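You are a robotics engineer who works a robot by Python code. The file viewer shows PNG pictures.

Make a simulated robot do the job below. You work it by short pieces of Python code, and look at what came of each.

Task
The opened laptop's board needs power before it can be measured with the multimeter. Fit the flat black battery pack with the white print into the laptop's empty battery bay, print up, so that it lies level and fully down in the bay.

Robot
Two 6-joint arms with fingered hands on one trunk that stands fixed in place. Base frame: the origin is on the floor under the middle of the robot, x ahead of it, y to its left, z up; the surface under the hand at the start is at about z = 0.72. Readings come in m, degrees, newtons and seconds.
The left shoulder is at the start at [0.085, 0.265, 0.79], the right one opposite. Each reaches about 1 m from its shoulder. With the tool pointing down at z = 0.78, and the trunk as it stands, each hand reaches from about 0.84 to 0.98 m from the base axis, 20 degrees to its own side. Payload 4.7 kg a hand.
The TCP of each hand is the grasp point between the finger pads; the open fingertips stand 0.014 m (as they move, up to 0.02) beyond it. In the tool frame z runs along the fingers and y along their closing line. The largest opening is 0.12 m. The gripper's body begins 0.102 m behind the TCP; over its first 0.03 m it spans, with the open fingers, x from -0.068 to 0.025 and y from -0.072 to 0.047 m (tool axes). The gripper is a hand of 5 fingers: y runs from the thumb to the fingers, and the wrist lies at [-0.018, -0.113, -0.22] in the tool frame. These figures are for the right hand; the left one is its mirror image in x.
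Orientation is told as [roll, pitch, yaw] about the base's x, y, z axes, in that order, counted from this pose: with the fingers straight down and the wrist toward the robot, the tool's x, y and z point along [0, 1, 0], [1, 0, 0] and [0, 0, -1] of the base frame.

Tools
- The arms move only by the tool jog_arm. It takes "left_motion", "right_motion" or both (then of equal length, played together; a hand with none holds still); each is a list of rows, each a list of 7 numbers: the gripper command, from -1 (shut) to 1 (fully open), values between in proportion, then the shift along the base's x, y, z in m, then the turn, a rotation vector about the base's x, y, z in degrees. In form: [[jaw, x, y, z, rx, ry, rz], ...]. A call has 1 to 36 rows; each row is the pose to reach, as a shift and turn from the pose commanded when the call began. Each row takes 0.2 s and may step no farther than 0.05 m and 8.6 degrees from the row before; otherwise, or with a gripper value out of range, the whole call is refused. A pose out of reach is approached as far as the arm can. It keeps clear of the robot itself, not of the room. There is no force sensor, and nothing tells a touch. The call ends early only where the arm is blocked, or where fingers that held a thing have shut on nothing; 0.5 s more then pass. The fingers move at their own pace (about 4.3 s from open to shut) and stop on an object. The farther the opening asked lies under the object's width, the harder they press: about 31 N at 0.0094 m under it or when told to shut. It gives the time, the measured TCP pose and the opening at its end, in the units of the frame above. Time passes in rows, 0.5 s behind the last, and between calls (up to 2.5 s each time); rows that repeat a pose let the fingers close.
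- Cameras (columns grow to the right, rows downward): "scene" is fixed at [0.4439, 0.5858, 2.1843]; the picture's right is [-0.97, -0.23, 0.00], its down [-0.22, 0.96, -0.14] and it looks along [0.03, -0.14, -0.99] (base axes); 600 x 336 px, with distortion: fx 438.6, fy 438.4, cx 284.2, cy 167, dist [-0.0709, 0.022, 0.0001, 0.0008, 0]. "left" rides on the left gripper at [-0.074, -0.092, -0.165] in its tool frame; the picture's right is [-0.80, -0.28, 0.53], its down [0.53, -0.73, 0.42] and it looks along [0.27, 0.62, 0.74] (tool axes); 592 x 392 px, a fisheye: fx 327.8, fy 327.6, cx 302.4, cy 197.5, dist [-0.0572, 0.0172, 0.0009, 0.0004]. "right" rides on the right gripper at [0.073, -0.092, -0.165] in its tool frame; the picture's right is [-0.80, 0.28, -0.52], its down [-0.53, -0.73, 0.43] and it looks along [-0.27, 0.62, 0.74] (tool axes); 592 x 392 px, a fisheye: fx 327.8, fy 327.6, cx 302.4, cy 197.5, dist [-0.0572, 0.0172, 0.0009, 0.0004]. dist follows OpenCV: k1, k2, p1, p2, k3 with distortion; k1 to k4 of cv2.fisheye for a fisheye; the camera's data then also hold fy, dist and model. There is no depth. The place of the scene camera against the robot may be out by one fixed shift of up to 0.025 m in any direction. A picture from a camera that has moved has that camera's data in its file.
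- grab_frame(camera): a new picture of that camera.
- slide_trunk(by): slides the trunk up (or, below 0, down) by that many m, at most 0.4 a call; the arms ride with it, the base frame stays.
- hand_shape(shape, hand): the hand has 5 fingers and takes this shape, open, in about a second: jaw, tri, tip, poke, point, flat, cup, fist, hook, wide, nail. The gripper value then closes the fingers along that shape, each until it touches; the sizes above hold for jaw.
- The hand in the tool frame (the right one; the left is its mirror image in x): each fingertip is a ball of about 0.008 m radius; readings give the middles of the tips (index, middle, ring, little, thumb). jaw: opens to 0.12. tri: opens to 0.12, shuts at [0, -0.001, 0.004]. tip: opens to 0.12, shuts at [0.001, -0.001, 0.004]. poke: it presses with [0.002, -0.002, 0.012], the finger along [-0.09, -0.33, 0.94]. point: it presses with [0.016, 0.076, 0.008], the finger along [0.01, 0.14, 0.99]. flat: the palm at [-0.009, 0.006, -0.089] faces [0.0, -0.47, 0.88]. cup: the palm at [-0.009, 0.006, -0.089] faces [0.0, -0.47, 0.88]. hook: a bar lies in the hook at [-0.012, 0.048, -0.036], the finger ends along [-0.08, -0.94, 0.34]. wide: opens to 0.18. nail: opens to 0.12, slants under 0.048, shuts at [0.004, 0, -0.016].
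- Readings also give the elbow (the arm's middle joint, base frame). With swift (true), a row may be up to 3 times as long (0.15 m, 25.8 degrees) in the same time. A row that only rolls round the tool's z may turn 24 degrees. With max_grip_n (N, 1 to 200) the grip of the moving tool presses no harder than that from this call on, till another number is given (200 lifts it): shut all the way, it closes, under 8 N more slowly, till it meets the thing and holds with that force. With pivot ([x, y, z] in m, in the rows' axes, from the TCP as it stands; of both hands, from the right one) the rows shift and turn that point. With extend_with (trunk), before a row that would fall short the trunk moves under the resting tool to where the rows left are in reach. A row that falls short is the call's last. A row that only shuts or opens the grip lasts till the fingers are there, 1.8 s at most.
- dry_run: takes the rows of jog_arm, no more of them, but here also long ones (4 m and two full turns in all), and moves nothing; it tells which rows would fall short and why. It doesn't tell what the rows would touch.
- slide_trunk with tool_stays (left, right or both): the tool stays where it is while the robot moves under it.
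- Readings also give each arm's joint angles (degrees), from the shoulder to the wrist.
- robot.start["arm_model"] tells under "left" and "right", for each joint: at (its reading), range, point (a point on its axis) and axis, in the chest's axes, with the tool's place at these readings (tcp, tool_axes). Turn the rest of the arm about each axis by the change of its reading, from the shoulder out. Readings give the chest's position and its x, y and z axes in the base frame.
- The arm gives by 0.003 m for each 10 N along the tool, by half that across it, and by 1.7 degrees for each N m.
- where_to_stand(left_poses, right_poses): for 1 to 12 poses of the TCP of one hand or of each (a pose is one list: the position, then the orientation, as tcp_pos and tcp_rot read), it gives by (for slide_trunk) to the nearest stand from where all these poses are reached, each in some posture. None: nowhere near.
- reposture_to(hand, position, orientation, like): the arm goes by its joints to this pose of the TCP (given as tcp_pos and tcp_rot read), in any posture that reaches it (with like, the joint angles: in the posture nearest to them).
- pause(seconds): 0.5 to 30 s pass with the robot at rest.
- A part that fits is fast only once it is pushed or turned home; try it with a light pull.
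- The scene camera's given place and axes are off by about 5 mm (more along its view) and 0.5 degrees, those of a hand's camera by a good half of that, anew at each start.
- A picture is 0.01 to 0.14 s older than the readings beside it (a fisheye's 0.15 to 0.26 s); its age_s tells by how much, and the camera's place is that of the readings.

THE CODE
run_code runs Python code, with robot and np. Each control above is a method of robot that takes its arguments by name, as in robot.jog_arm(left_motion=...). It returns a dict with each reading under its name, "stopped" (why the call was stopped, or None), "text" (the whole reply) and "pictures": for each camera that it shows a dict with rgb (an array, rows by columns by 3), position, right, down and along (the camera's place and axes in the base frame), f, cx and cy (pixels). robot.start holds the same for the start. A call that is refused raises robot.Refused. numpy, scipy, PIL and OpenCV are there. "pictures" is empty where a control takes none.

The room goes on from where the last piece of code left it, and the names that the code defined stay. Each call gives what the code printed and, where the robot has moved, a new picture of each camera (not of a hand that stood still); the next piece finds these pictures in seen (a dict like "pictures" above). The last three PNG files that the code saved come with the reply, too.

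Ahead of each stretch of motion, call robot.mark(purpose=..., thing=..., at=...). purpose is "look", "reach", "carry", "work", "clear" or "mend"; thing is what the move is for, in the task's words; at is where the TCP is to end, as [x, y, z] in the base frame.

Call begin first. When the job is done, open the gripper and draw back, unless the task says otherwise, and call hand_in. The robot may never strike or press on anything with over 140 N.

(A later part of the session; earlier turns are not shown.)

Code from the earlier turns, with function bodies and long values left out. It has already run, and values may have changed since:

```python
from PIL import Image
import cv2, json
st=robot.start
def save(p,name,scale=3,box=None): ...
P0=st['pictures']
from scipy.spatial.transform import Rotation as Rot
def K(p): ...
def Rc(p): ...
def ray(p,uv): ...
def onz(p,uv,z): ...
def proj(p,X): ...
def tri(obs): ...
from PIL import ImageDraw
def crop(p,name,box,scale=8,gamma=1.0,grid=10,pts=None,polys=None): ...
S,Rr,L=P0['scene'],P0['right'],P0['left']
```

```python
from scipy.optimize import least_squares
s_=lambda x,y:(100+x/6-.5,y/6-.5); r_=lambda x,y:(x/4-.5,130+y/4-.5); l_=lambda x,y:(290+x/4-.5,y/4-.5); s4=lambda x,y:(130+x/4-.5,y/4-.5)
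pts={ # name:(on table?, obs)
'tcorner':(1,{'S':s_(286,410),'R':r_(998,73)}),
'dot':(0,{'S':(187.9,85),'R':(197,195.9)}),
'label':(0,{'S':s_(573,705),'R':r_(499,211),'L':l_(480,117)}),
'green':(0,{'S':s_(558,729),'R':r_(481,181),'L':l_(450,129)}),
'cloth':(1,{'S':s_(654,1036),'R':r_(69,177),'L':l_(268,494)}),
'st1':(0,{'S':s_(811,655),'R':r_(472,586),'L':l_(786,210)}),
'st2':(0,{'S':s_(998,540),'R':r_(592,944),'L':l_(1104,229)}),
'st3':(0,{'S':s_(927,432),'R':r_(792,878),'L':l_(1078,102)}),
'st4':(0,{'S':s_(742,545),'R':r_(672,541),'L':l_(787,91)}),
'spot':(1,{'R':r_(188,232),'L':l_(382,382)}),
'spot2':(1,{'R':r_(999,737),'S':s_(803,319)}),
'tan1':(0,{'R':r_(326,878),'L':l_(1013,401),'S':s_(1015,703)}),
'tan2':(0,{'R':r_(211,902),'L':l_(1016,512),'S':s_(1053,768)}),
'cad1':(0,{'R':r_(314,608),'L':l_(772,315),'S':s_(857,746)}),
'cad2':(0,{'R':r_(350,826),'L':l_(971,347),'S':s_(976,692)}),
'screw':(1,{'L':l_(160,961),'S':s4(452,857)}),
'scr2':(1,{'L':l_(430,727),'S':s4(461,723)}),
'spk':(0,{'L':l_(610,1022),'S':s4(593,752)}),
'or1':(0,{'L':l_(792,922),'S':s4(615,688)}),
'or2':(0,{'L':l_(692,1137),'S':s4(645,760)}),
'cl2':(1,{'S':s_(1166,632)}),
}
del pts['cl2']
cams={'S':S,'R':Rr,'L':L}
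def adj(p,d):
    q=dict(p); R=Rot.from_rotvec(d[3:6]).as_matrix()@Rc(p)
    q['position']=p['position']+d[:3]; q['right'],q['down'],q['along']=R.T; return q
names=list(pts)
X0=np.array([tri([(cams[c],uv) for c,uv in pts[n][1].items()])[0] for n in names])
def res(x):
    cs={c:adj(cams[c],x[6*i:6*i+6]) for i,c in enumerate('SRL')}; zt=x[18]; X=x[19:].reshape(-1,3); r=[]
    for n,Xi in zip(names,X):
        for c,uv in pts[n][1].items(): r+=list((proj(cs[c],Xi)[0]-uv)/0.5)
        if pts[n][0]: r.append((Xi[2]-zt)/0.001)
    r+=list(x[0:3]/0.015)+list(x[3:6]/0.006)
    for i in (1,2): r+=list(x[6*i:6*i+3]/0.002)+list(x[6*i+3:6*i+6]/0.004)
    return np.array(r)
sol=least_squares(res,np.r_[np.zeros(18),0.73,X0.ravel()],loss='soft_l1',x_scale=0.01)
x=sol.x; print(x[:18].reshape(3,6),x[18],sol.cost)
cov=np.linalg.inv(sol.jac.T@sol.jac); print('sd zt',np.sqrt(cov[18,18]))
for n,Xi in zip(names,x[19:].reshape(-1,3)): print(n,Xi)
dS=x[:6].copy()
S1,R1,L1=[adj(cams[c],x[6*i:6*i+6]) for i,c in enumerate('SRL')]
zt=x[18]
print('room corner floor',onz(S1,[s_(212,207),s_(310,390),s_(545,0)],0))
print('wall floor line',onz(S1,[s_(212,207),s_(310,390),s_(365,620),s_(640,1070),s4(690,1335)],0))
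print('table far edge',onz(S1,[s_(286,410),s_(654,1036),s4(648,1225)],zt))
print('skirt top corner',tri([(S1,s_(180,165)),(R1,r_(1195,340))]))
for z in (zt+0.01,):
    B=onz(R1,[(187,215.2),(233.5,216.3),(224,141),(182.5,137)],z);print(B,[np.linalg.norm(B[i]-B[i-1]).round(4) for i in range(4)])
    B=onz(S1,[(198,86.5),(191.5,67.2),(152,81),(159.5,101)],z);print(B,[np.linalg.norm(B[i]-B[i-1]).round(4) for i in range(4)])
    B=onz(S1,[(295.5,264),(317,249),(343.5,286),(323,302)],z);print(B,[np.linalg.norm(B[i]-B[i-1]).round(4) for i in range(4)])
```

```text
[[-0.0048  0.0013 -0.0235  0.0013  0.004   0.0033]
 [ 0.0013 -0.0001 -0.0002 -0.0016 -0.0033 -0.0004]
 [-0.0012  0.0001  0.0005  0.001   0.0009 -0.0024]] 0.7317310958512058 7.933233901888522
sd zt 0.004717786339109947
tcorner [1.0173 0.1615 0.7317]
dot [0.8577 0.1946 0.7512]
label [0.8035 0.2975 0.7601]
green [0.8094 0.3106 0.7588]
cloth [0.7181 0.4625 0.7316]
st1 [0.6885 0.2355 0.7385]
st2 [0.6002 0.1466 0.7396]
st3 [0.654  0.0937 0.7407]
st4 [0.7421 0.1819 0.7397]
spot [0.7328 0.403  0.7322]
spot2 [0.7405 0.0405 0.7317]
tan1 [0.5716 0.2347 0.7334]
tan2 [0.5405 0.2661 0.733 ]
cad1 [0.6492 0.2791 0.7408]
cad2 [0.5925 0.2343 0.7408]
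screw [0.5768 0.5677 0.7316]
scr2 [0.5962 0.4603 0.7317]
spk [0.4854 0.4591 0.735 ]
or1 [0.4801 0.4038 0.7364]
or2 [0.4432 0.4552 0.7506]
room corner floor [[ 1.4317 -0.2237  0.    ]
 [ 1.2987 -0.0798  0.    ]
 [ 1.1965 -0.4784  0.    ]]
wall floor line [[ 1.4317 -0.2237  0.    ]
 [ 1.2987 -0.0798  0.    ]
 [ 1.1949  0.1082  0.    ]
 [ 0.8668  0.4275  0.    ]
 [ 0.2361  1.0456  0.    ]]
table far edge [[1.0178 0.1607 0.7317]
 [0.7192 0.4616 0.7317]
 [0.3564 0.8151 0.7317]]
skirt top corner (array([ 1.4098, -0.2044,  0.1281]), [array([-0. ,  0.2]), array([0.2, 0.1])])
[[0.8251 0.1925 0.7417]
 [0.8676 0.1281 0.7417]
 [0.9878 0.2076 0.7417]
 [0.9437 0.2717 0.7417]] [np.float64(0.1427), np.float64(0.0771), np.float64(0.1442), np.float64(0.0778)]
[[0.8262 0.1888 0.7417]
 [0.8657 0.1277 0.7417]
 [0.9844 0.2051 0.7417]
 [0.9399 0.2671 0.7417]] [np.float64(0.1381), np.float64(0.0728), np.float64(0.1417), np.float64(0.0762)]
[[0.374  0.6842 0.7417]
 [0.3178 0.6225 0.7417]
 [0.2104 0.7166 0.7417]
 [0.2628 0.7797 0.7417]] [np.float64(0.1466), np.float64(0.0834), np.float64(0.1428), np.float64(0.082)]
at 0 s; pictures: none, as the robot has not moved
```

```python
R0=np.array([[0,1,0],[1,0,0],[0,0,-1.]]).T
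def Rtool(rpy): return Rot.from_euler('xyz',rpy,degrees=True).as_matrix()@R0
def rpy_of(R): return Rot.from_matrix(R@R0.T).as_euler('xyz',degrees=True)
AM=st['arm_model']['left']; chest0=np.array(st['chest position']); CA=np.array(st['chest axes']).T
def fk(q,dz=0,AM=AM):
    R=np.eye(3);t=np.zeros(3);P=[]
    for i in range(7):
        a=np.array(AM['axis'][i]);p=np.array(AM['point'][i]);P.append(R@p+t)
        if np.linalg.norm(a)<.5: continue
        Ri=Rot.from_rotvec(a/np.linalg.norm(a)*np.radians(q[i]-AM['at'][i])).as_matrix()
        t=R@(p-Ri@p)+t;R=R@Ri
    c=chest0+[0,0,dz]
    return CA@(R@np.array(AM['tcp'])+t)+c, CA@R@np.array(AM['tool_axes']).T, np.array(P)@CA.T+c
idx=[0,1,3,4,5,6]; rg=np.array(AM['range'])[idx]
def ik(p,R,q0,dz=0):
    def f(x):
        q=np.zeros(7);q[idx]=x;pp,RR,_=fk(q,dz)
        return np.r_[(pp-p)*1000,Rot.from_matrix(RR@R.T).as_rotvec()*200]
    s=least_squares(f,np.clip(np.array(q0)[idx],rg[:,0]+.1,rg[:,1]-.1),bounds=(rg[:,0],rg[:,1]))
    q=np.zeros(7);q[idx]=s.x;return q,np.linalg.norm(s.fun)
q0=np.array(st['left_joint angles']);print(fk(q0)[0],fk(q0)[2][3])
def Rg(yaw,tilt=0,pitch=0):
    # tilt>0 : wrist leans to tool -x
    return Rtool([0,0,yaw])@Rot.from_euler('y',tilt,degrees=True).as_matrix()@Rot.from_euler('x',pitch,degrees=True).as_matrix()
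u=np.array([np.cos(np.radians(33.4)),np.sin(np.radians(33.4)),0])
C=np.array([0.905,0.199,0.752])
pg=C-0.015*u; Rgr=Rg(-56.6,5.5)
ub=np.array([np.cos(np.radians(139)),np.sin(np.radians(139)),0])
pb=np.array([0.291,0.701,0.77])-0.015*ub; Rb=Rg(49,5.5)
print(rpy_of(Rgr),rpy_of(Rb))
for dz in (0,0.05,0.1,0.15,0.2):
    for nm,p,R in (('g',pg,Rgr),('g+',pg+[0,0,0.08]-0.02*u,Rgr),('b',pb,Rb),('b+',pb+[0,0,0.1],Rb)):
        q,e=ik(p,R,q0,dz);P=fk(q,dz)[2];print(dz,nm,q.round(0),round(e,2),'elbow',P[3],'wrist',P[5])
print(robot.where_to_stand(left_poses=[list(pg)+list(rpy_of(Rgr)),list(pb)+list(rpy_of(Rb))])['text'])
```

```text
[0.4662 0.5323 0.9021] [0.1183 0.6697 0.9266]
[  5.5   0.  -56.6] [ 5.5  0.  49. ]
0 g [ 94.  23.   0.  17.  45. -86. -53.] 0.0 elbow [0.5133 0.2805 0.8791] wrist [0.8272 0.2837 0.973 ]
0 g+ [103.  24.   0.  10.  44. -87. -53.] 2.17 elbow [0.4966 0.2665 0.9478] wrist [0.8072 0.2726 1.0519]
0 b [  17.  111.    0.  112.   81. -115.   66.] 113.45 elbow [0.0989 0.6636 0.9444] wrist [0.4007 0.5503 1.0024]
0 b+ [  29.  117.    0.   97.   88. -115.   50.] 89.76 elbow [0.0734 0.6449 0.9865] wrist [0.3612 0.5893 1.1329]
0.05 g [ 86.  22.   0.  29.  45. -87. -50.] 0.0 elbow [0.5187 0.2931 0.8632] wrist [0.8272 0.2837 0.973 ]
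0.05 g+ [ 92.  23.   0.  29.  45. -92. -46.] 0.0 elbow [0.5157 0.2864 0.9108] wrist [0.8105 0.2727 1.053 ]
0.05 b [   8.  110.    0.  119.   76. -110.   75.] 116.26 elbow [0.1014 0.6668 0.9849] wrist [0.3995 0.531  0.979 ]
0.05 b+ [  23.  114.    0.  104.   85. -115.   57.] 104.47 elbow [0.0876 0.6539 1.018 ] wrist [0.3876 0.5727 1.1216]
0.1 g [ 80.  21.   0.  34.  45. -86. -49.] 0.0 elbow [0.5169 0.2981 0.8689] wrist [0.8272 0.2837 0.973 ]
0.1 g+ [ 85.  22.   0.  38.  45. -92. -44.] 0.0 elbow [0.5186 0.2953 0.906 ] wrist [0.8105 0.2727 1.053 ]
0.1 b [  -3.  110.    0.  126.   69. -103.   85.] 112.52 elbow [0.1016 0.6687 1.0289] wrist [0.3837 0.5177 0.9586]
0.1 b+ [  17.  111.    0.  112.   81. -115.   66.] 113.45 elbow [0.0989 0.6636 1.0444] wrist [0.4007 0.5503 1.1024]
0.15 g [ 76.  19.   0.  36.  44. -83. -50.] 0.0 elbow [0.5125 0.3    0.8835] wrist [0.8272 0.2837 0.973 ]
0.15 g+ [ 79.  21.   0.  42.  45. -91. -44.] 0.0 elbow [0.5161 0.3002 0.9119] wrist [0.8105 0.2727 1.053 ]
0.15 b [-14. 110.   0. 131.  60. -96.  94.] 102.97 elbow [0.1004 0.6706 1.0727] wrist [0.3578 0.5131 0.9451]
0.15 b+ [   8.  110.    0.  119.   76. -110.   75.] 116.26 elbow [0.1014 0.6668 1.0849] wrist [0.3995 0.531  1.079 ]
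0.2 g [ 72.  18.   0.  36.  44. -80. -52.] 0.0 elbow [0.507  0.2994 0.9053] wrist [0.8272 0.2837 0.973 ]
0.2 g+ [ 74.  19.   0.  45.  44. -89. -45.] 0.0 elbow [0.5107 0.3024 0.9244] wrist [0.8105 0.2727 1.053 ]
0.2 b [-26. 110.   0. 133.  49. -88. 103.] 88.31 elbow [0.0979 0.6725 1.1168] wrist [0.3274 0.5189 0.9404]
0.2 b+ [  -3.  110.    0.  126.   69. -103.   85.] 112.52 elbow [0.1016 0.6687 1.1289] wrist [0.3837 0.5177 1.0586]
by: None
at 0 s; pictures: scene
```

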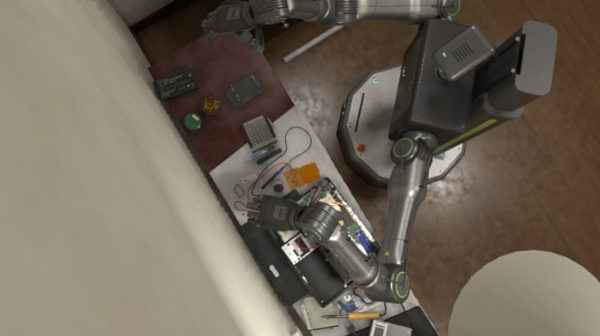

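```python
import time
def rotm(a,th):
    c,s=np.cos(th),np.sin(th);Kx=np.array([[0,-a[2],a[1]],[a[2],0,-a[0]],[-a[1],a[0],0]])
    return np.eye(3)+s*Kx+(1-c)*Kx@Kx
AX=[np.array(a)/max(np.linalg.norm(a),1e-9) for a in AM['axis']];PT=[np.array(p) for p in AM['point']]
def fk(q,dz=0):
    R=np.eye(3);t=np.zeros(3);P=[]
    for i in range(7):
        p=PT[i];P.append(R@p+t)
        if i==2: continue
        Ri=rotm(AX[i],np.radians(q[i]-AM['at'][i]))
        t=R@(p-Ri@p)+t;R=R@Ri
    c=chest0+[0,0,dz]
    return CA@(R@np.array(AM['tcp'])+t)+c, CA@R@np.array(AM['tool_axes']).T, np.array(P)@CA.T+c
rng=np.random.default_rng(0)
def allik(p,R,dz,n=12):
    out=[];best=(None,1e9)
    for k in range(n):
        q=np.zeros(7);q[idx]=rng.uniform(rg[:,0],rg[:,1]);q,e=ik(p,R,q,dz)
        if e<best[1]:best=(q,e)
        if e<1 and not any(np.abs(q-o).max()<3 for o in out): out.append(q)
    return out,best
t0=time.time()
for dz in (-0.25,-0.15,-0.05,0.05,0.15,0.25,0.3,0.35,0.45,0.55):
    for nm,p,R in (('g',pg,Rgr),('b',pb,Rb)):
        o,b=allik(p,R,dz,8)
        print(dz,nm,[(q.round(0),fk(q,dz)[2][3].round(2)) for q in o] or round(b[1]))
print(time.time()-t0)
```

```text
-0.25 g 55
-0.25 b 15
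-0.15 g 28
-0.15 b 70
-0.05 g 7
-0.05 b 104
0.05 g [(array([ 86.,  22.,   0.,  29.,  45., -87., -50.]), array([0.52, 0.29, 0.86]))]
0.05 b 116
0.15 g [(array([  76.,   19.,    0.,   36., -136.,   83.,  130.]), array([0.51, 0.3 , 0.88])), (array([ 76.,  19.,   0.,  36.,  44., -83., -50.]), array([0.51, 0.3 , 0.88]))]
0.15 b 103
0.25 g [(array([  70.,   17.,    0.,   33., -136.,   76.,  125.]), array([0.5 , 0.3 , 0.93])), (array([ 70.,  17.,   0.,  33.,  44., -76., -55.]), array([0.5 , 0.3 , 0.93]))]
0.25 b 69
0.3 g [(array([ 69.,  16.,   0.,  27.,  45., -70., -59.]), array([0.5 , 0.29, 0.97])), (array([  69.,   16.,    0.,   27., -135.,   70.,  121.]), array([0.5 , 0.29, 0.97]))]
0.3 b 44
0.35 g 1
0.35 b 14
0.45 g 22
0.45 b [(array([-35.,  72.,   0., 118.,  20., -62.,  83.]), array([-0.06,  0.67,  1.13])), (array([ -35.,   72.,    0.,  118., -160.,   62.,  -97.]), array([-0.06,  0.67,  1.13]))]
0.55 g 53
0.55 b [(array([-28.,  54.,   0., 106.,  12., -59.,  68.]), array([-0.08,  0.6 ,  1.11]))]
4.387865304946899
at 0 s; pictures: none, as the robot has not moved
```

```python
from scipy.spatial.transform import Slerp
from scipy.interpolate import PchipInterpolator
def pose(r,h='left'): return np.array(r[h+'_tcp_pos']),Rtool(r[h+'_tcp_rot'])
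def show(r):
    print('stopped',r['stopped'],'t',r['t'])
    for k in ('left_tcp_pos','left_tcp_rot','left_finger_gap','left_fingertips','left_joint angles','left_elbow','chest position'): print(k,r.get(k))
def mkrows(p0,Rs,j0,wps,n,ease=True):
    # wps: list of (pos,R,jaw); smooth path through them, n rows
    P=np.array([p0]+[w[0] for w in wps]); RV=np.array([np.zeros(3)]+[Rot.from_matrix(w[1]@Rs.T).as_rotvec(degrees=True) for w in wps]); J=np.array([j0]+[w[2] for w in wps])
    d=np.maximum(np.linalg.norm(np.diff(P,axis=0),axis=1)/0.05,np.linalg.norm(np.diff(RV,axis=0),axis=1)/8.6)+1e-6
    s=np.r_[0,np.cumsum(d)]/d.sum()
    f=PchipInterpolator(s,np.c_[J,P-p0,RV])
    v=np.ones(n)
    if ease and n>=5:
        v[0]=v[-1]=0.35; v[1]=v[-2]=0.75
    t=np.cumsum(v)/v.sum()
    rows=f(np.clip(t,0,1)); rows[:,0]=np.clip(rows[:,0],-1,1)
    dd=np.diff(np.r_[np.zeros((1,7)),rows],axis=0)
    print('max step',np.linalg.norm(dd[:,1:4],axis=1).max().round(4),np.linalg.norm(dd[:,4:],axis=1).max().round(1))
    return [[float(a) for a in r] for r in rows]
ppre=pg-0.02*u+[0,0,0.07]
robot.mark(purpose='reach',thing='battery pack',at=[float(a) for a in ppre])
r=robot.slide_trunk(by=0.28); show(r)
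p0,Rs=pose(r)
mid=(p0+ppre)/2+np.array([-0.02,-0.02,0.0])
rows=mkrows(p0,Rs,1,[(mid,Rg(-32,3),0.85),(ppre,Rgr,0.7)],18)
print(robot.dry_run(left_motion=rows)['text'])
```

```text
stopped None t 4.1
left_tcp_pos [0.4701, 0.535, 1.1786]
left_tcp_rot [-0.1, 0.2, 0.1]
left_finger_gap 0.1194
left_fingertips [[-0.008, 0.0667, 0.0039], [0.0124, 0.0675, 0.0052], [0.0326, 0.0696, -0.0001], [0.0507, 0.0667, -0.0219], [-0.0004, -0.0688, 0.0029]]
left_joint angles [43.3, 105.1, 0.0, 105.8, 102.4, -91.6, 27.2]
left_elbow [0.1187, 0.6679, 1.2064]
chest position [0.0044, 0.003, 1.064]
max step 0.0404 4.3
every row is in reach
left fingertips at the last pose, as now bent (base frame): [[0.907, 0.118, 0.819], [0.923, 0.129, 0.82], [0.94, 0.139, 0.827], [0.952, 0.149, 0.85], [0.837, 0.236, 0.82]]
at 4 s; pictures: scene, right, left
```

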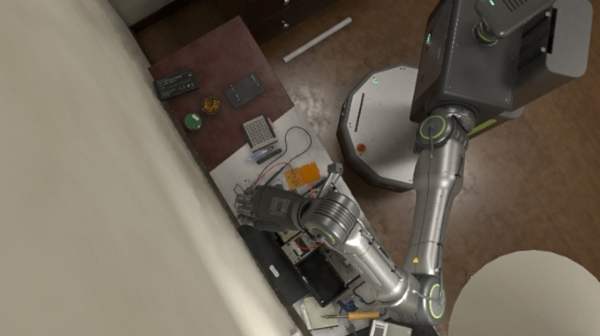

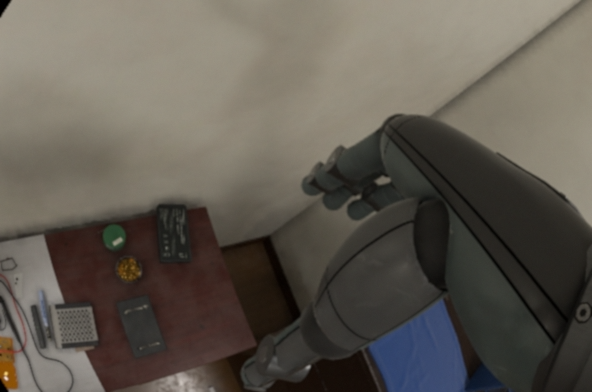

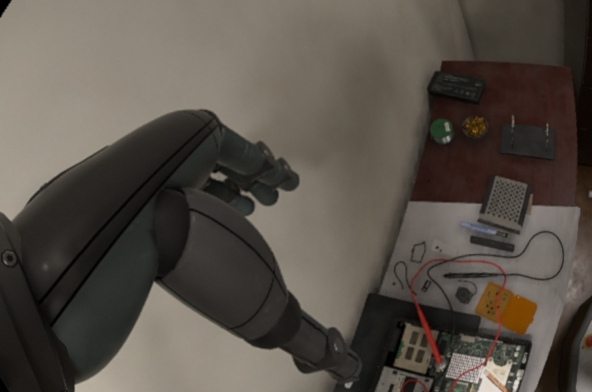

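```python
P1=dict(seen)
r=robot.jog_arm(left_motion=rows); show(r)
cmdp,cmdR=ppre.copy(),Rgr.copy()
```

```text
stopped None t 8.4
left_tcp_pos [0.8784, 0.1782, 0.8222]
left_tcp_rot [5.3, 0.0, -56.6]
left_finger_gap 0.1008
left_fingertips [[-0.0069, 0.0605, 0.0042], [0.0124, 0.0596, 0.0045], [0.0319, 0.0606, 0.0003], [0.0509, 0.0606, -0.0191], [0.0001, -0.0611, 0.0034]]
left_joint angles [67.2, 17.1, 0.0, 47.2, 42.7, -83.9, -47.0]
left_elbow [0.4962, 0.3, 0.946]
chest position [0.0055, 0.0022, 1.0648]
at 8 s; pictures: scene, left
```

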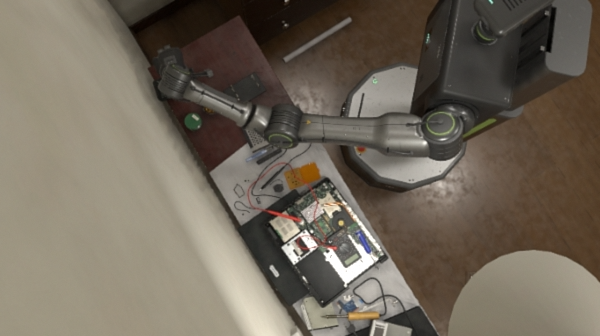

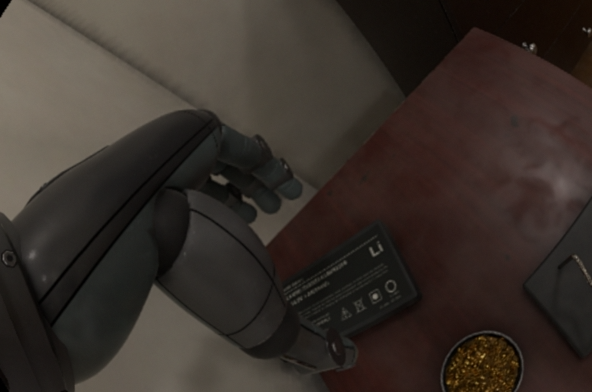

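```python
def grab(cam,n=6):
    ps=[robot.grab_frame(camera=cam)['pictures'][cam] for _ in range(n)]
    p=dict(ps[-1]); p['f32']=np.mean([q['rgb'].astype(np.float32) for q in ps],axis=0); p['rgb']=p['f32'].round().astype(np.uint8); return p
P2={c:grab(c) for c in ('scene','left','right')}; r2=r
crop(P2['scene'],'s.png',(255,170,400,320),8,0.65)
crop(P2['left'],'l.png',(260,205,440,365),7,0.55)
crop(P2['right'],'r.png',(0,100,330,392),4,0.7)
```

```text
at 8 s; pictures: s.png, l.png, r.png
```

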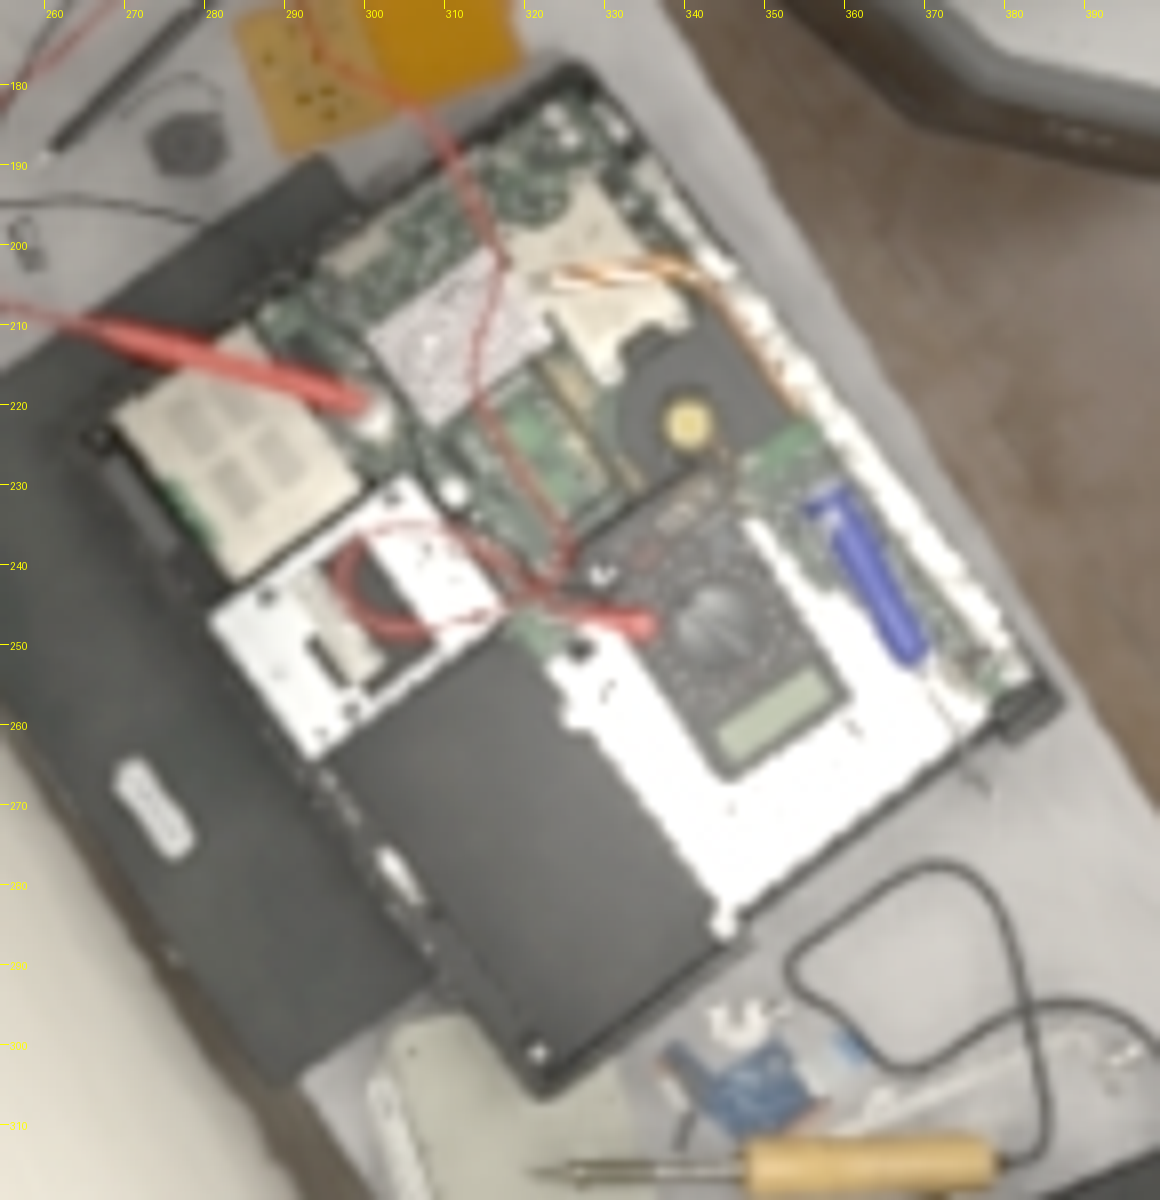

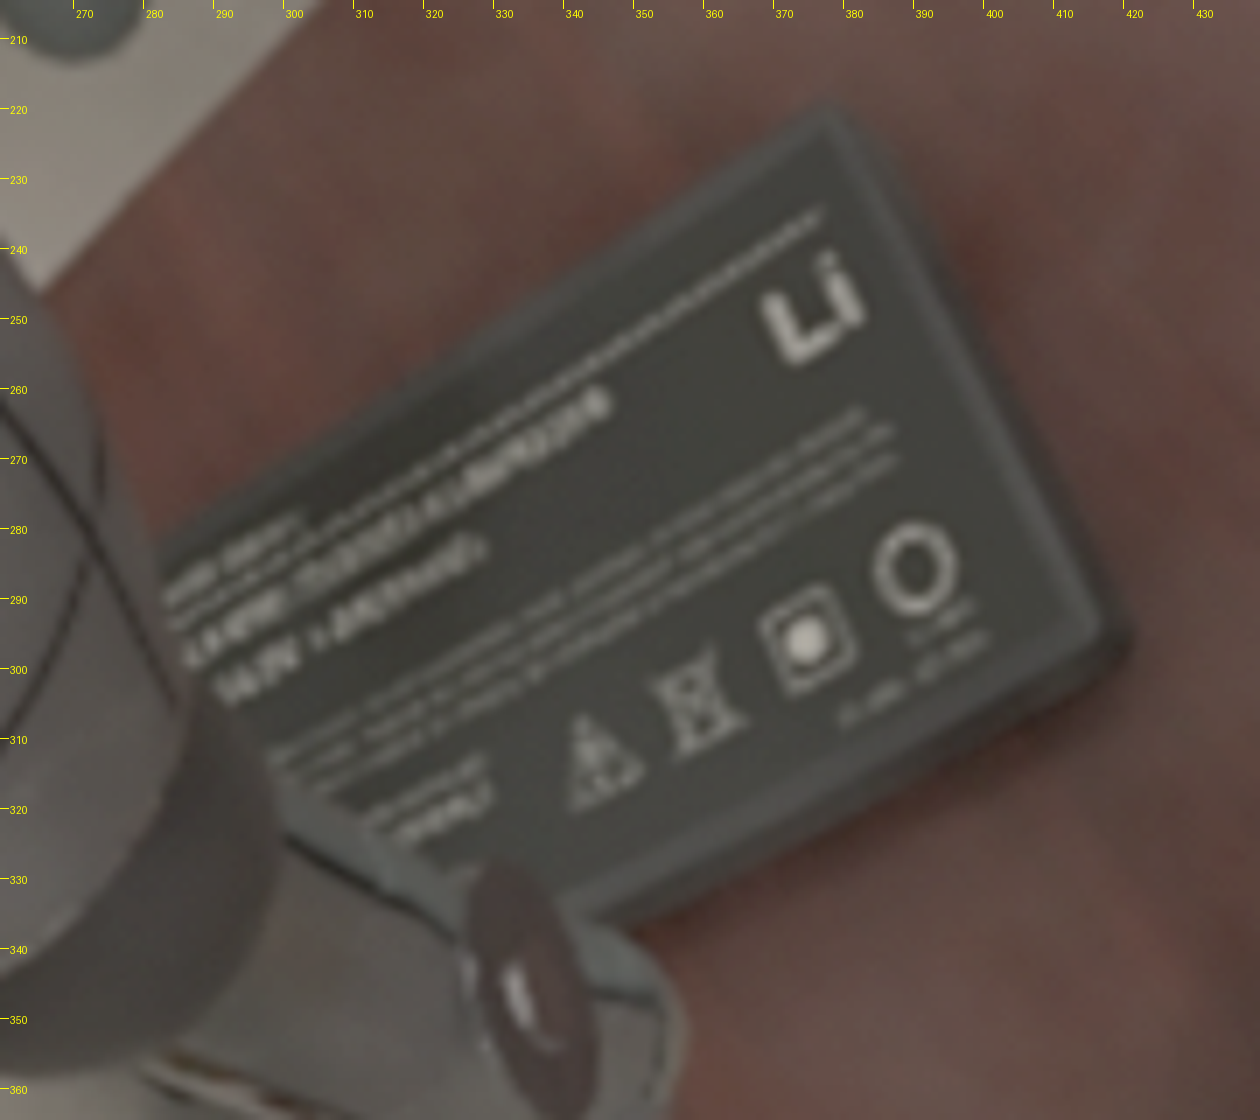

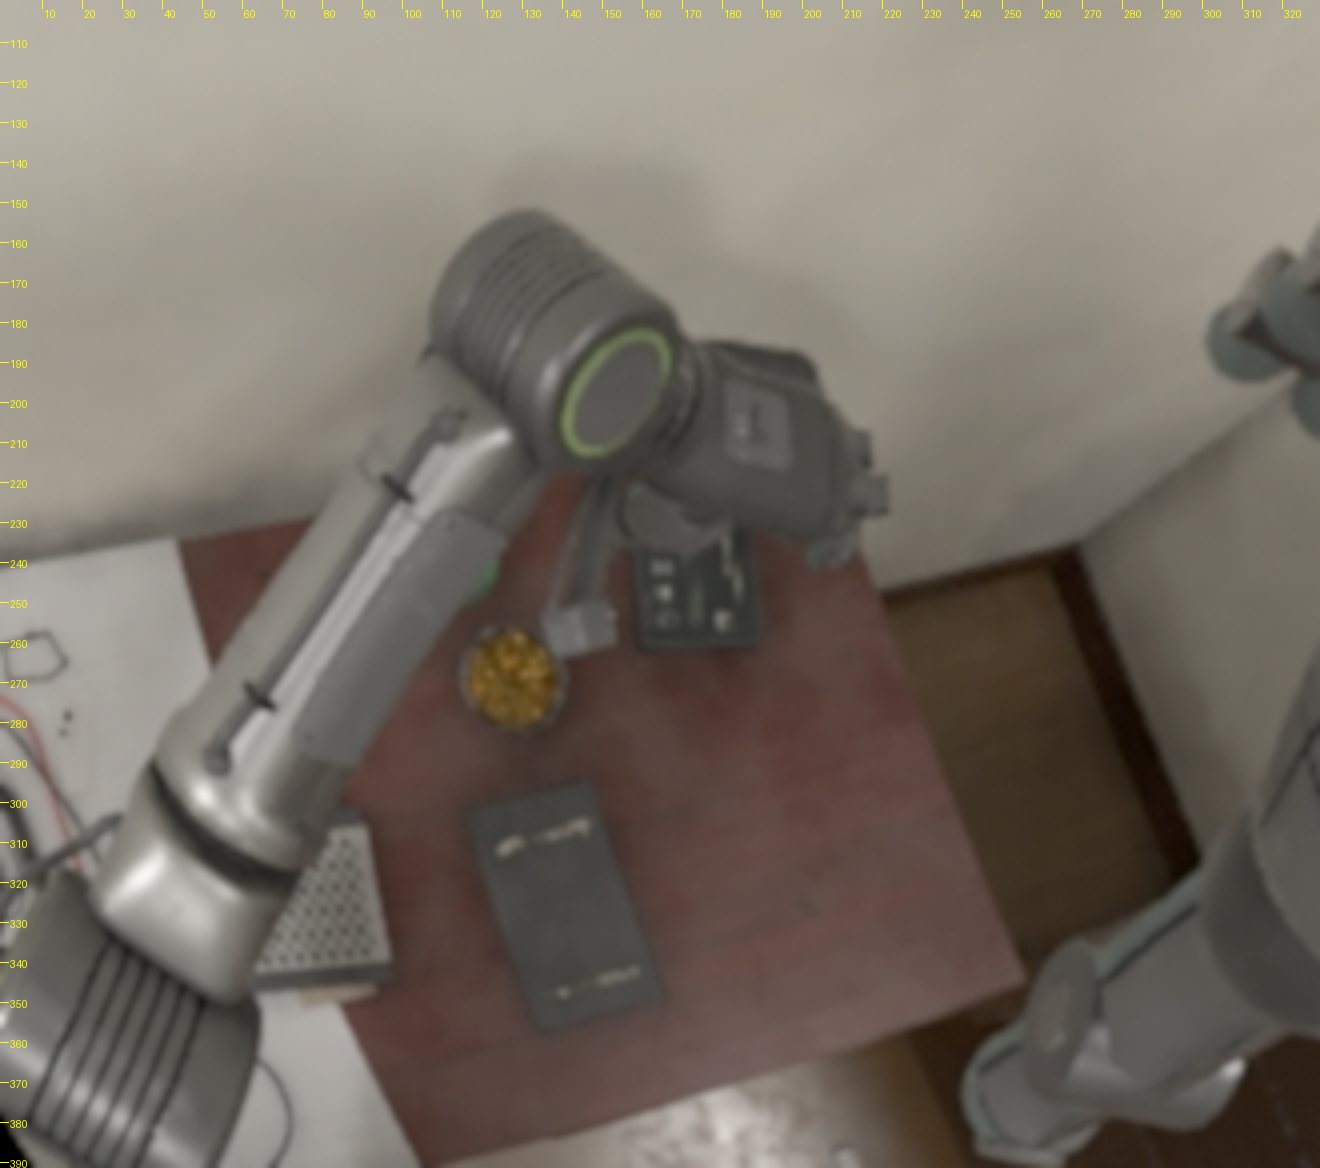

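```python
crop(P1['left'],'s.png',(400,45,592,260),6,0.65)
crop(P2['left'],'l.png',(250,0,592,392),3.5,0.55)
crop(P1['left'],'r.png',(350,230,560,392),6,0.7)
```

```text
at 8 s; pictures: s.png, l.png, r.png
```

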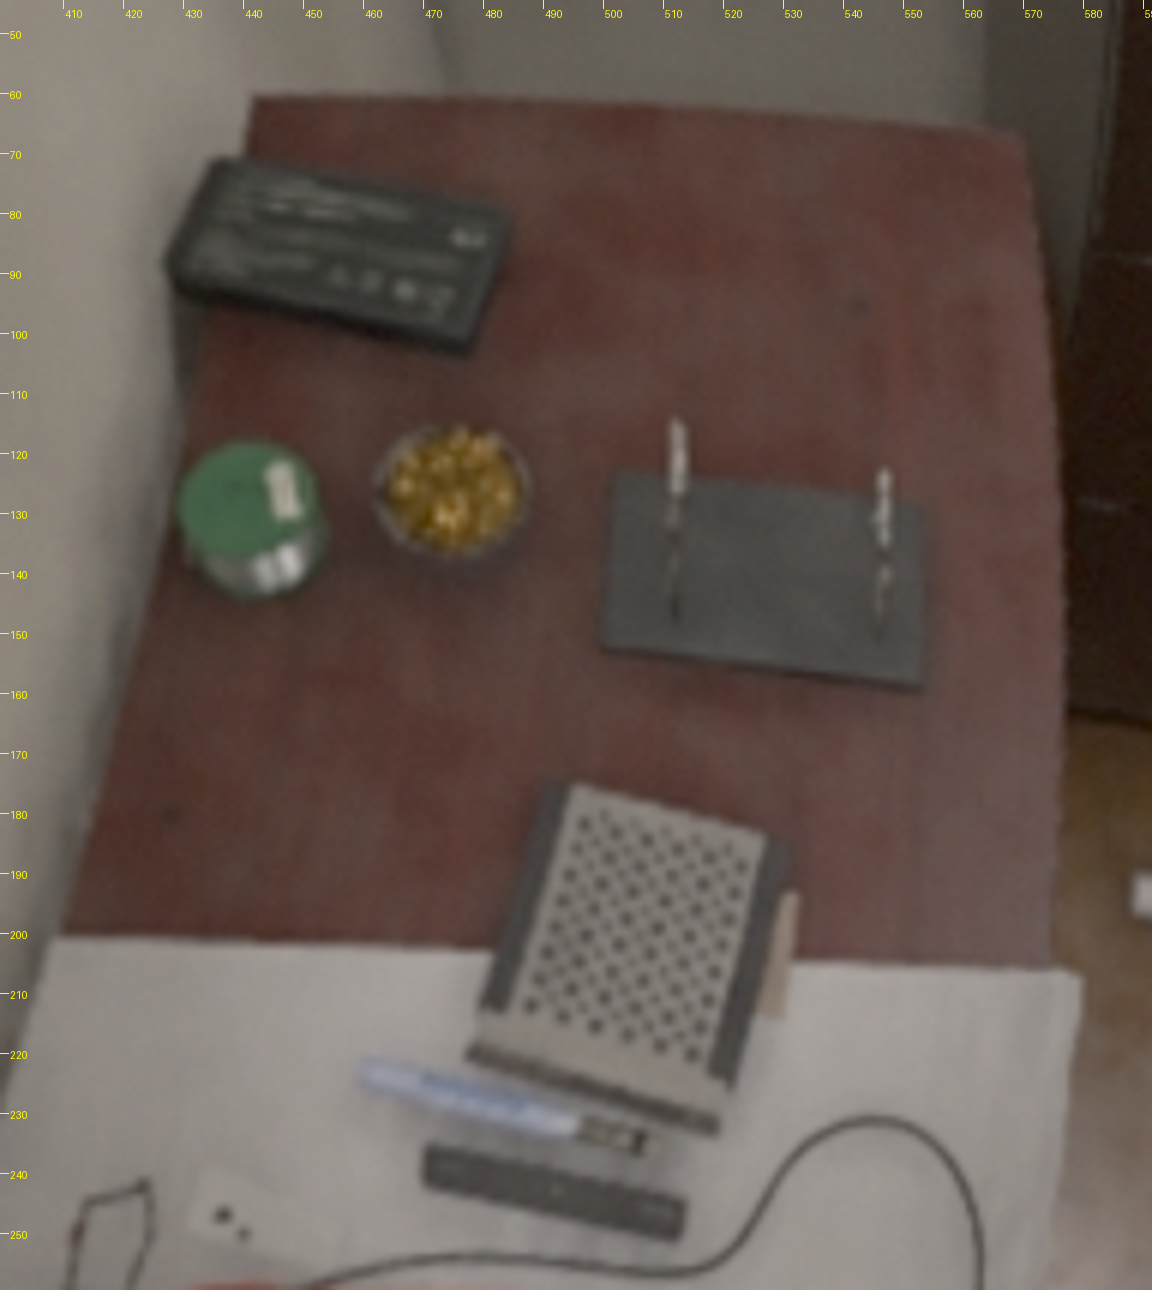

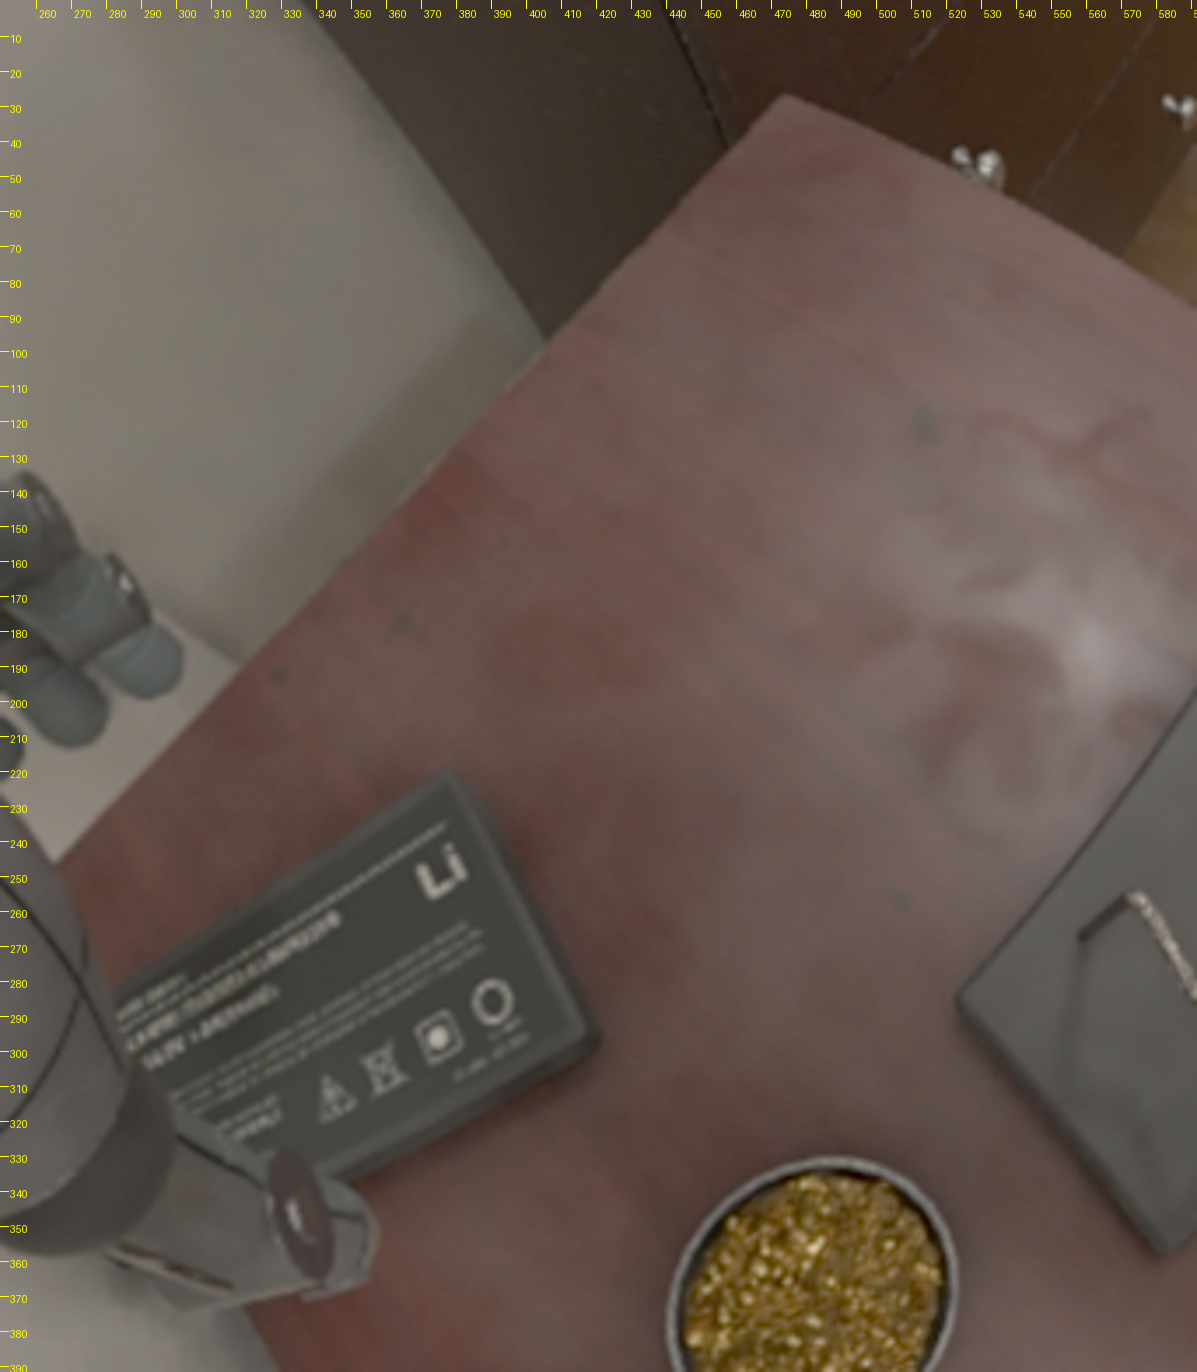

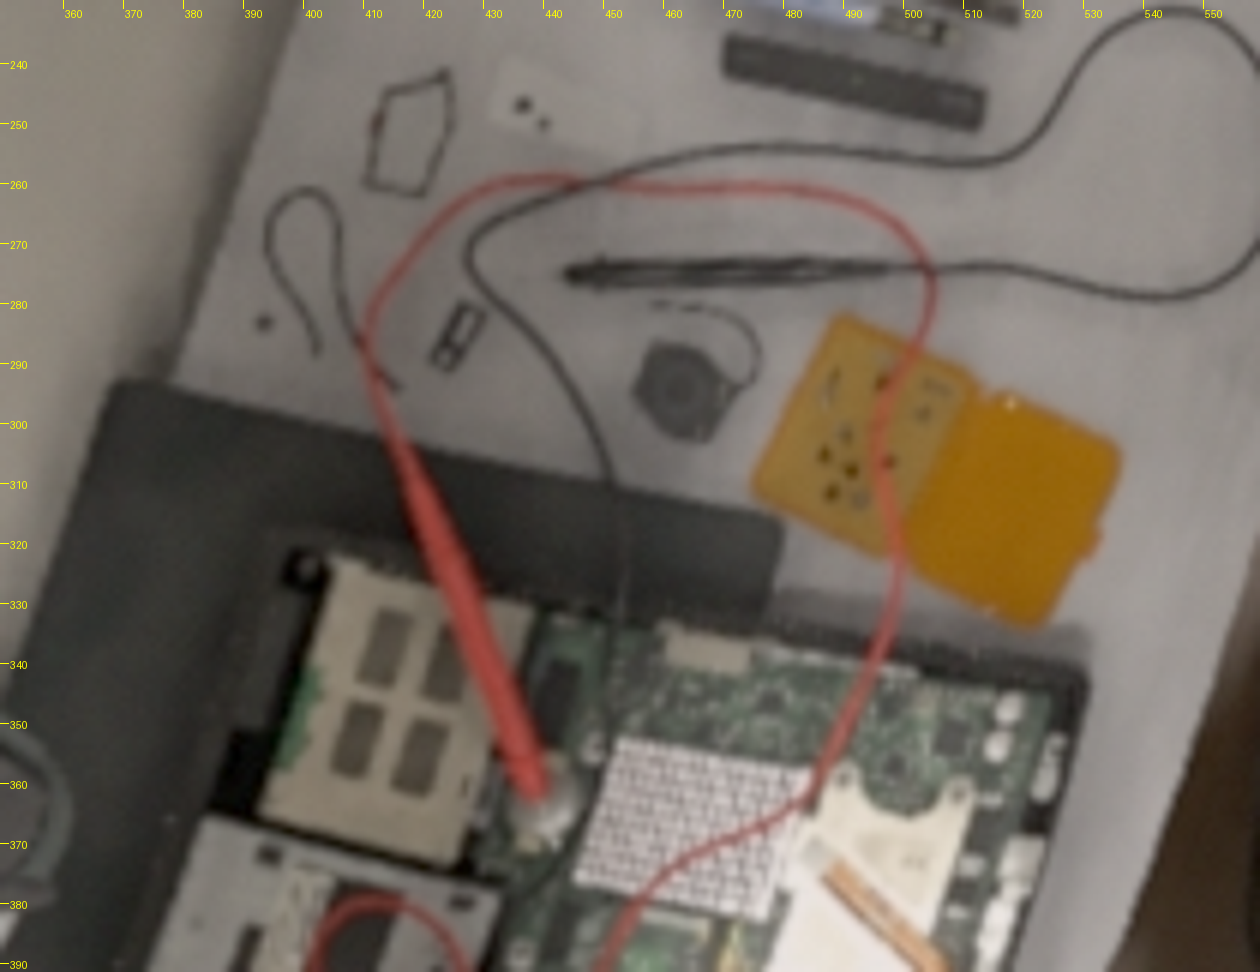

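```python
def cm(x0,y0,s): return lambda x,y:(x0+x/s-.5,y0+y/s-.5)
a_=cm(400,45,6); b_=cm(250,0,3.5); c_=cm(350,230,6); d_=cm(260,205,7); e_=cm(0,100,4); f_=cm(255,170,8)
views={'S':S,'R':Rr,'L':L,'L1':P1['left'],'R2':P2['right'],'L2':P2['left']}
def add(n,tb=0,**kw):
    if n not in pts: pts[n]=(tb,{})
    pts[n][1].update(kw)
add('tcorner',L1=a_(251,94))
add('tc2',1,L1=a_(1025,133),L2=b_(784,91),R2=e_(1028,982))
add('dot',L1=a_(406,290),L2=d_(807,640),R2=e_(664,593))
add('ring',L2=d_(915,568),R=(198.3,205),L1=a_(440,297))
add('label',L1=a_(283,490))
add('green',L1=a_(248,500))
add('cloth',L1=a_(52,936),R2=e_(176,539))
add('st1',L1=a_(600,648),R2=e_(464,811),L2=b_(1166,1256))
add('st2',L1=a_(923,686),R2=e_(541,1035))
add('st3',L1=a_(928,503),R2=e_(668,996))
add('st4',L1=a_(613,470),R2=e_(592,780),L2=b_(957,999))
add('spot',L1=a_(170,815))
add('spot2',L1=a_(856,305),L2=b_(926,424),R2=e_(808,905))
add('spot3',1,L2=b_(402,625),R=r_(1045,369))
add('spot4',1,L2=b_(279,675),R=r_(1052,287))
add('tan1',L1=a_(799,892),R2=e_(376,994))
add('tan2',L1=a_(783,1020),R2=e_(303,1006))
add('cad1',L1=a_(573,783),R2=e_(363,824))
add('cad2',L1=a_(768,835),R2=e_(390,961))
add('screw',L1=c_(264,322))
add('scr2',L1=c_(523,105),R2=e_(68,716))
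add('spk',L1=c_(680,391))
add('or1',L1=c_(840,311)); add('or2',L1=c_(748,490))
add('h1',L1=c_(269,854),S=f_(267,597)); add('h2',L1=c_(461,902),S=f_(393,498))
add('tpc',L1=c_(204,816),S=f_(208,622)); add('tpc2',L1=c_(501,890),S=f_(406,474))
add('cap1',L1=c_(1008,708),S=f_(553,115),L=(1361/2.5-.5,873/2.5-.5)); add('cap2',L1=c_(998,745),S=f_(568,137),L=(1353/2.5-.5,904/2.5-.5))
add('w1',L1=c_(357,739),S=f_(234,488)); add('w2',L1=c_(421,757),S=f_(279,456))
add('grid',L1=c_(618,737),S=f_(367,333),L=(1057/2.5-.5,897/2.5-.5))
def adjc(p,d):  # d in camera frame
    q=dict(p); R=Rc(p); q['position']=p['position']+R@d[:3]; R=R@Rot.from_rotvec(d[3:6]).as_matrix(); q['right'],q['down'],q['along']=R.T; return q
def BA(verbose=True):
    global mount,zt,XP,VA
    names=[n for n in pts if len(pts[n][1])>1]; vn=list(views)
    X0=np.array([tri([(views[c],uv) for c,uv in pts[n][1].items()])[0] for n in names])
    ob={v:([i for i,n in enumerate(names) if v in pts[n][1]],np.array([pts[n][1][v] for n in names if v in pts[n][1]])) for v in vn}
    tb=[i for i,n in enumerate(names) if pts[n][0]==1]; nv=len(vn)
    def cs(x): return {v:adjc(views[v],x[6*'SRL'.index(v[0]):][:6]+x[19+6*j:25+6*j]) for j,v in enumerate(vn)}
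    def res(x):
        c=cs(x);X=x[19+6*nv:].reshape(-1,3);r=[]
        for v in vn: r.append(((proj(c[v],X[ob[v][0]])-ob[v][1])/0.4).ravel())
        r.append((X[tb,2]-x[18])/0.0008)
        r+=[x[0:3]/0.015,x[3:6]/0.007,x[6:9]/0.0025,x[9:12]/0.004,x[12:15]/0.0025,x[15:18]/0.004]
        r.append((x[19:19+6*nv].reshape(-1,6)/np.array([.0005]*3+[.0012]*3)).ravel())
        return np.concatenate(r)
    sol=least_squares(res,np.r_[np.zeros(18),0.73,np.zeros(6*nv),X0.ravel()],loss='soft_l1',x_scale=0.01,f_scale=1.5)
    x=sol.x;mount={c:x[6*i:6*i+6] for i,c in enumerate('SRL')};zt=x[18];VA=cs(x)
    XP=dict(zip(names,x[19+6*nv:].reshape(-1,3)))
    sd=np.sqrt(np.diag(np.linalg.inv(sol.jac.T@sol.jac)))
    print(x[:18].reshape(3,6),'zt',zt,sd[18],'cost',sol.cost,len(sol.fun)-len(x))
    if verbose:
        for n in names: print(n,XP[n],max(np.abs(proj(VA[v],XP[n])[0]-uv).max() for v,uv in pts[n][1].items()).round(1))
BA()
```

```text
[[ 0.0052  0.0064 -0.0023 -0.003   0.0022 -0.0043]
 [ 0.003  -0.0016  0.0021  0.0019  0.0074 -0.0006]
 [-0.0001  0.0026 -0.0006 -0.0025 -0.0017  0.0046]] zt 0.7219191718542934 0.0024505956241365205 cost 38.38623736404652 145
tcorner [1.031  0.1568 0.7218] 0.3
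dot [0.8671 0.1904 0.7403] 0.4
label [0.8118 0.2963 0.7502] 0.1
green [0.8178 0.3096 0.7489] 0.5
cloth [0.7243 0.4648 0.7215] 0.4
st1 [0.6941 0.2331 0.7271] 0.6
st2 [0.6032 0.1419 0.7291] 0.3
st3 [0.6585 0.0871 0.7297] 0.7
st4 [0.7492 0.178  0.7286] 0.6
spot [0.7392 0.4041 0.7221] 0.1
spot2 [0.7475 0.0332 0.722 ] 0.7
tan1 [0.5741 0.232  0.7234] 0.5
tan2 [0.5424 0.2643 0.7228] 0.9
cad1 [0.6536 0.2776 0.731 ] 0.4
cad2 [0.5954 0.2317 0.7312] 0.5
screw [0.5796 0.5731 0.7219] 0.1
scr2 [0.5989 0.4628 0.7221] 0.2
spk [0.4851 0.4618 0.728 ] 0.2
or1 [0.4787 0.406  0.7323] 0.4
or2 [0.4433 0.4575 0.7394] 0.6
tc2 [ 0.7665 -0.1114  0.7218] 0.4
ring [0.8552 0.1811 0.7394] 0.4
spot3 [0.9026 0.0744 0.722 ] 0.2
spot4 [0.9425 0.0864 0.722 ] 0.3
h1 [0.4107 0.6349 0.7451] 0.1
h2 [0.37   0.5845 0.7517] 0.0
tpc [0.4315 0.6503 0.743 ] 0.0
tpc2 [0.3676 0.5737 0.7437] 0.3
cap1 [0.3406 0.4163 0.7468] 0.3
cap2 [0.3319 0.4238 0.7468] 0.2
w1 [0.4332 0.5955 0.7462] 0.1
w2 [0.4184 0.5788 0.7507] 0.1
grid [0.3947 0.5226 0.7512] 0.2
at 8 s; pictures: none, as the robot has not moved
```

```python
def ortho(p,c,ang,z,hw,hh,res=0.0002,gamma=0.6,lo=0,hi=255,tick=0.01,polys=None):
    a=np.radians(ang);ex=np.array([np.cos(a),np.sin(a),0]);ey=np.array([-np.sin(a),np.cos(a),0])
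    xs=np.arange(-hw,hw,res);ys=np.arange(hh,-hh,-res);gx,gy=np.meshgrid(xs,ys)
    X=np.array([c[0],c[1],z])+gx[...,None]*ex+gy[...,None]*ey
    uv=proj(p,X.reshape(-1,3)).reshape(*gx.shape,2).astype(np.float32)
    src=p.get('f32',p['rgb'].astype(np.float32))
    im=cv2.remap(src,uv[...,0],uv[...,1],cv2.INTER_CUBIC)
    raw=im.copy()
    im=Image.fromarray((np.clip((im-lo)/(hi-lo),0,1)**gamma*255).astype(np.uint8));d=ImageDraw.Draw(im)
    for k in range(-30,31):
        x=(k*tick+hw)/res;d.line([(x,0),(x,8)],fill='yellow');d.text((x+2,8),str(round(k*tick*1000)),fill='yellow')
        y=(hh-k*tick)/res;d.line([(0,y),(8,y)],fill='yellow');d.text((10,y-4),str(round(k*tick*1000)),fill='yellow')
    for pl,col in polys or []: d.line([((x+hw)/res,(hh-y)/res) for x,y in pl],fill=col)
    im.raw=raw;im.xs=xs;im.ys=ys
    return im
def vstack(ims,name):
    W=max(i.width for i in ims);o=Image.new('RGB',(W,sum(i.height for i in ims)));y=0
    for i in ims:o.paste(i,(0,y));y+=i.height
    o.save(name)
cb=(0.908,0.198)
vstack([ortho(VA[v],cb,33.4,0.7395,0.1,0.055,hi=160) for v in ('L2','R')],'s.png')
vstack([ortho(VA[v],cb,33.4,0.7395,0.1,0.055,hi=160) for v in ('L1','S')],'r.png')
S2=dict(VA['S']);S2['rgb']=P2['scene']['rgb'];S2['f32']=P2['scene']['f32']
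vstack([ortho(v,(0.29,0.71),139,0.745,0.12,0.07,hi=150) for v in (S2,VA['S'])],'l.png')
```

```text
at 8 s; pictures: s.png, r.png, l.png
```

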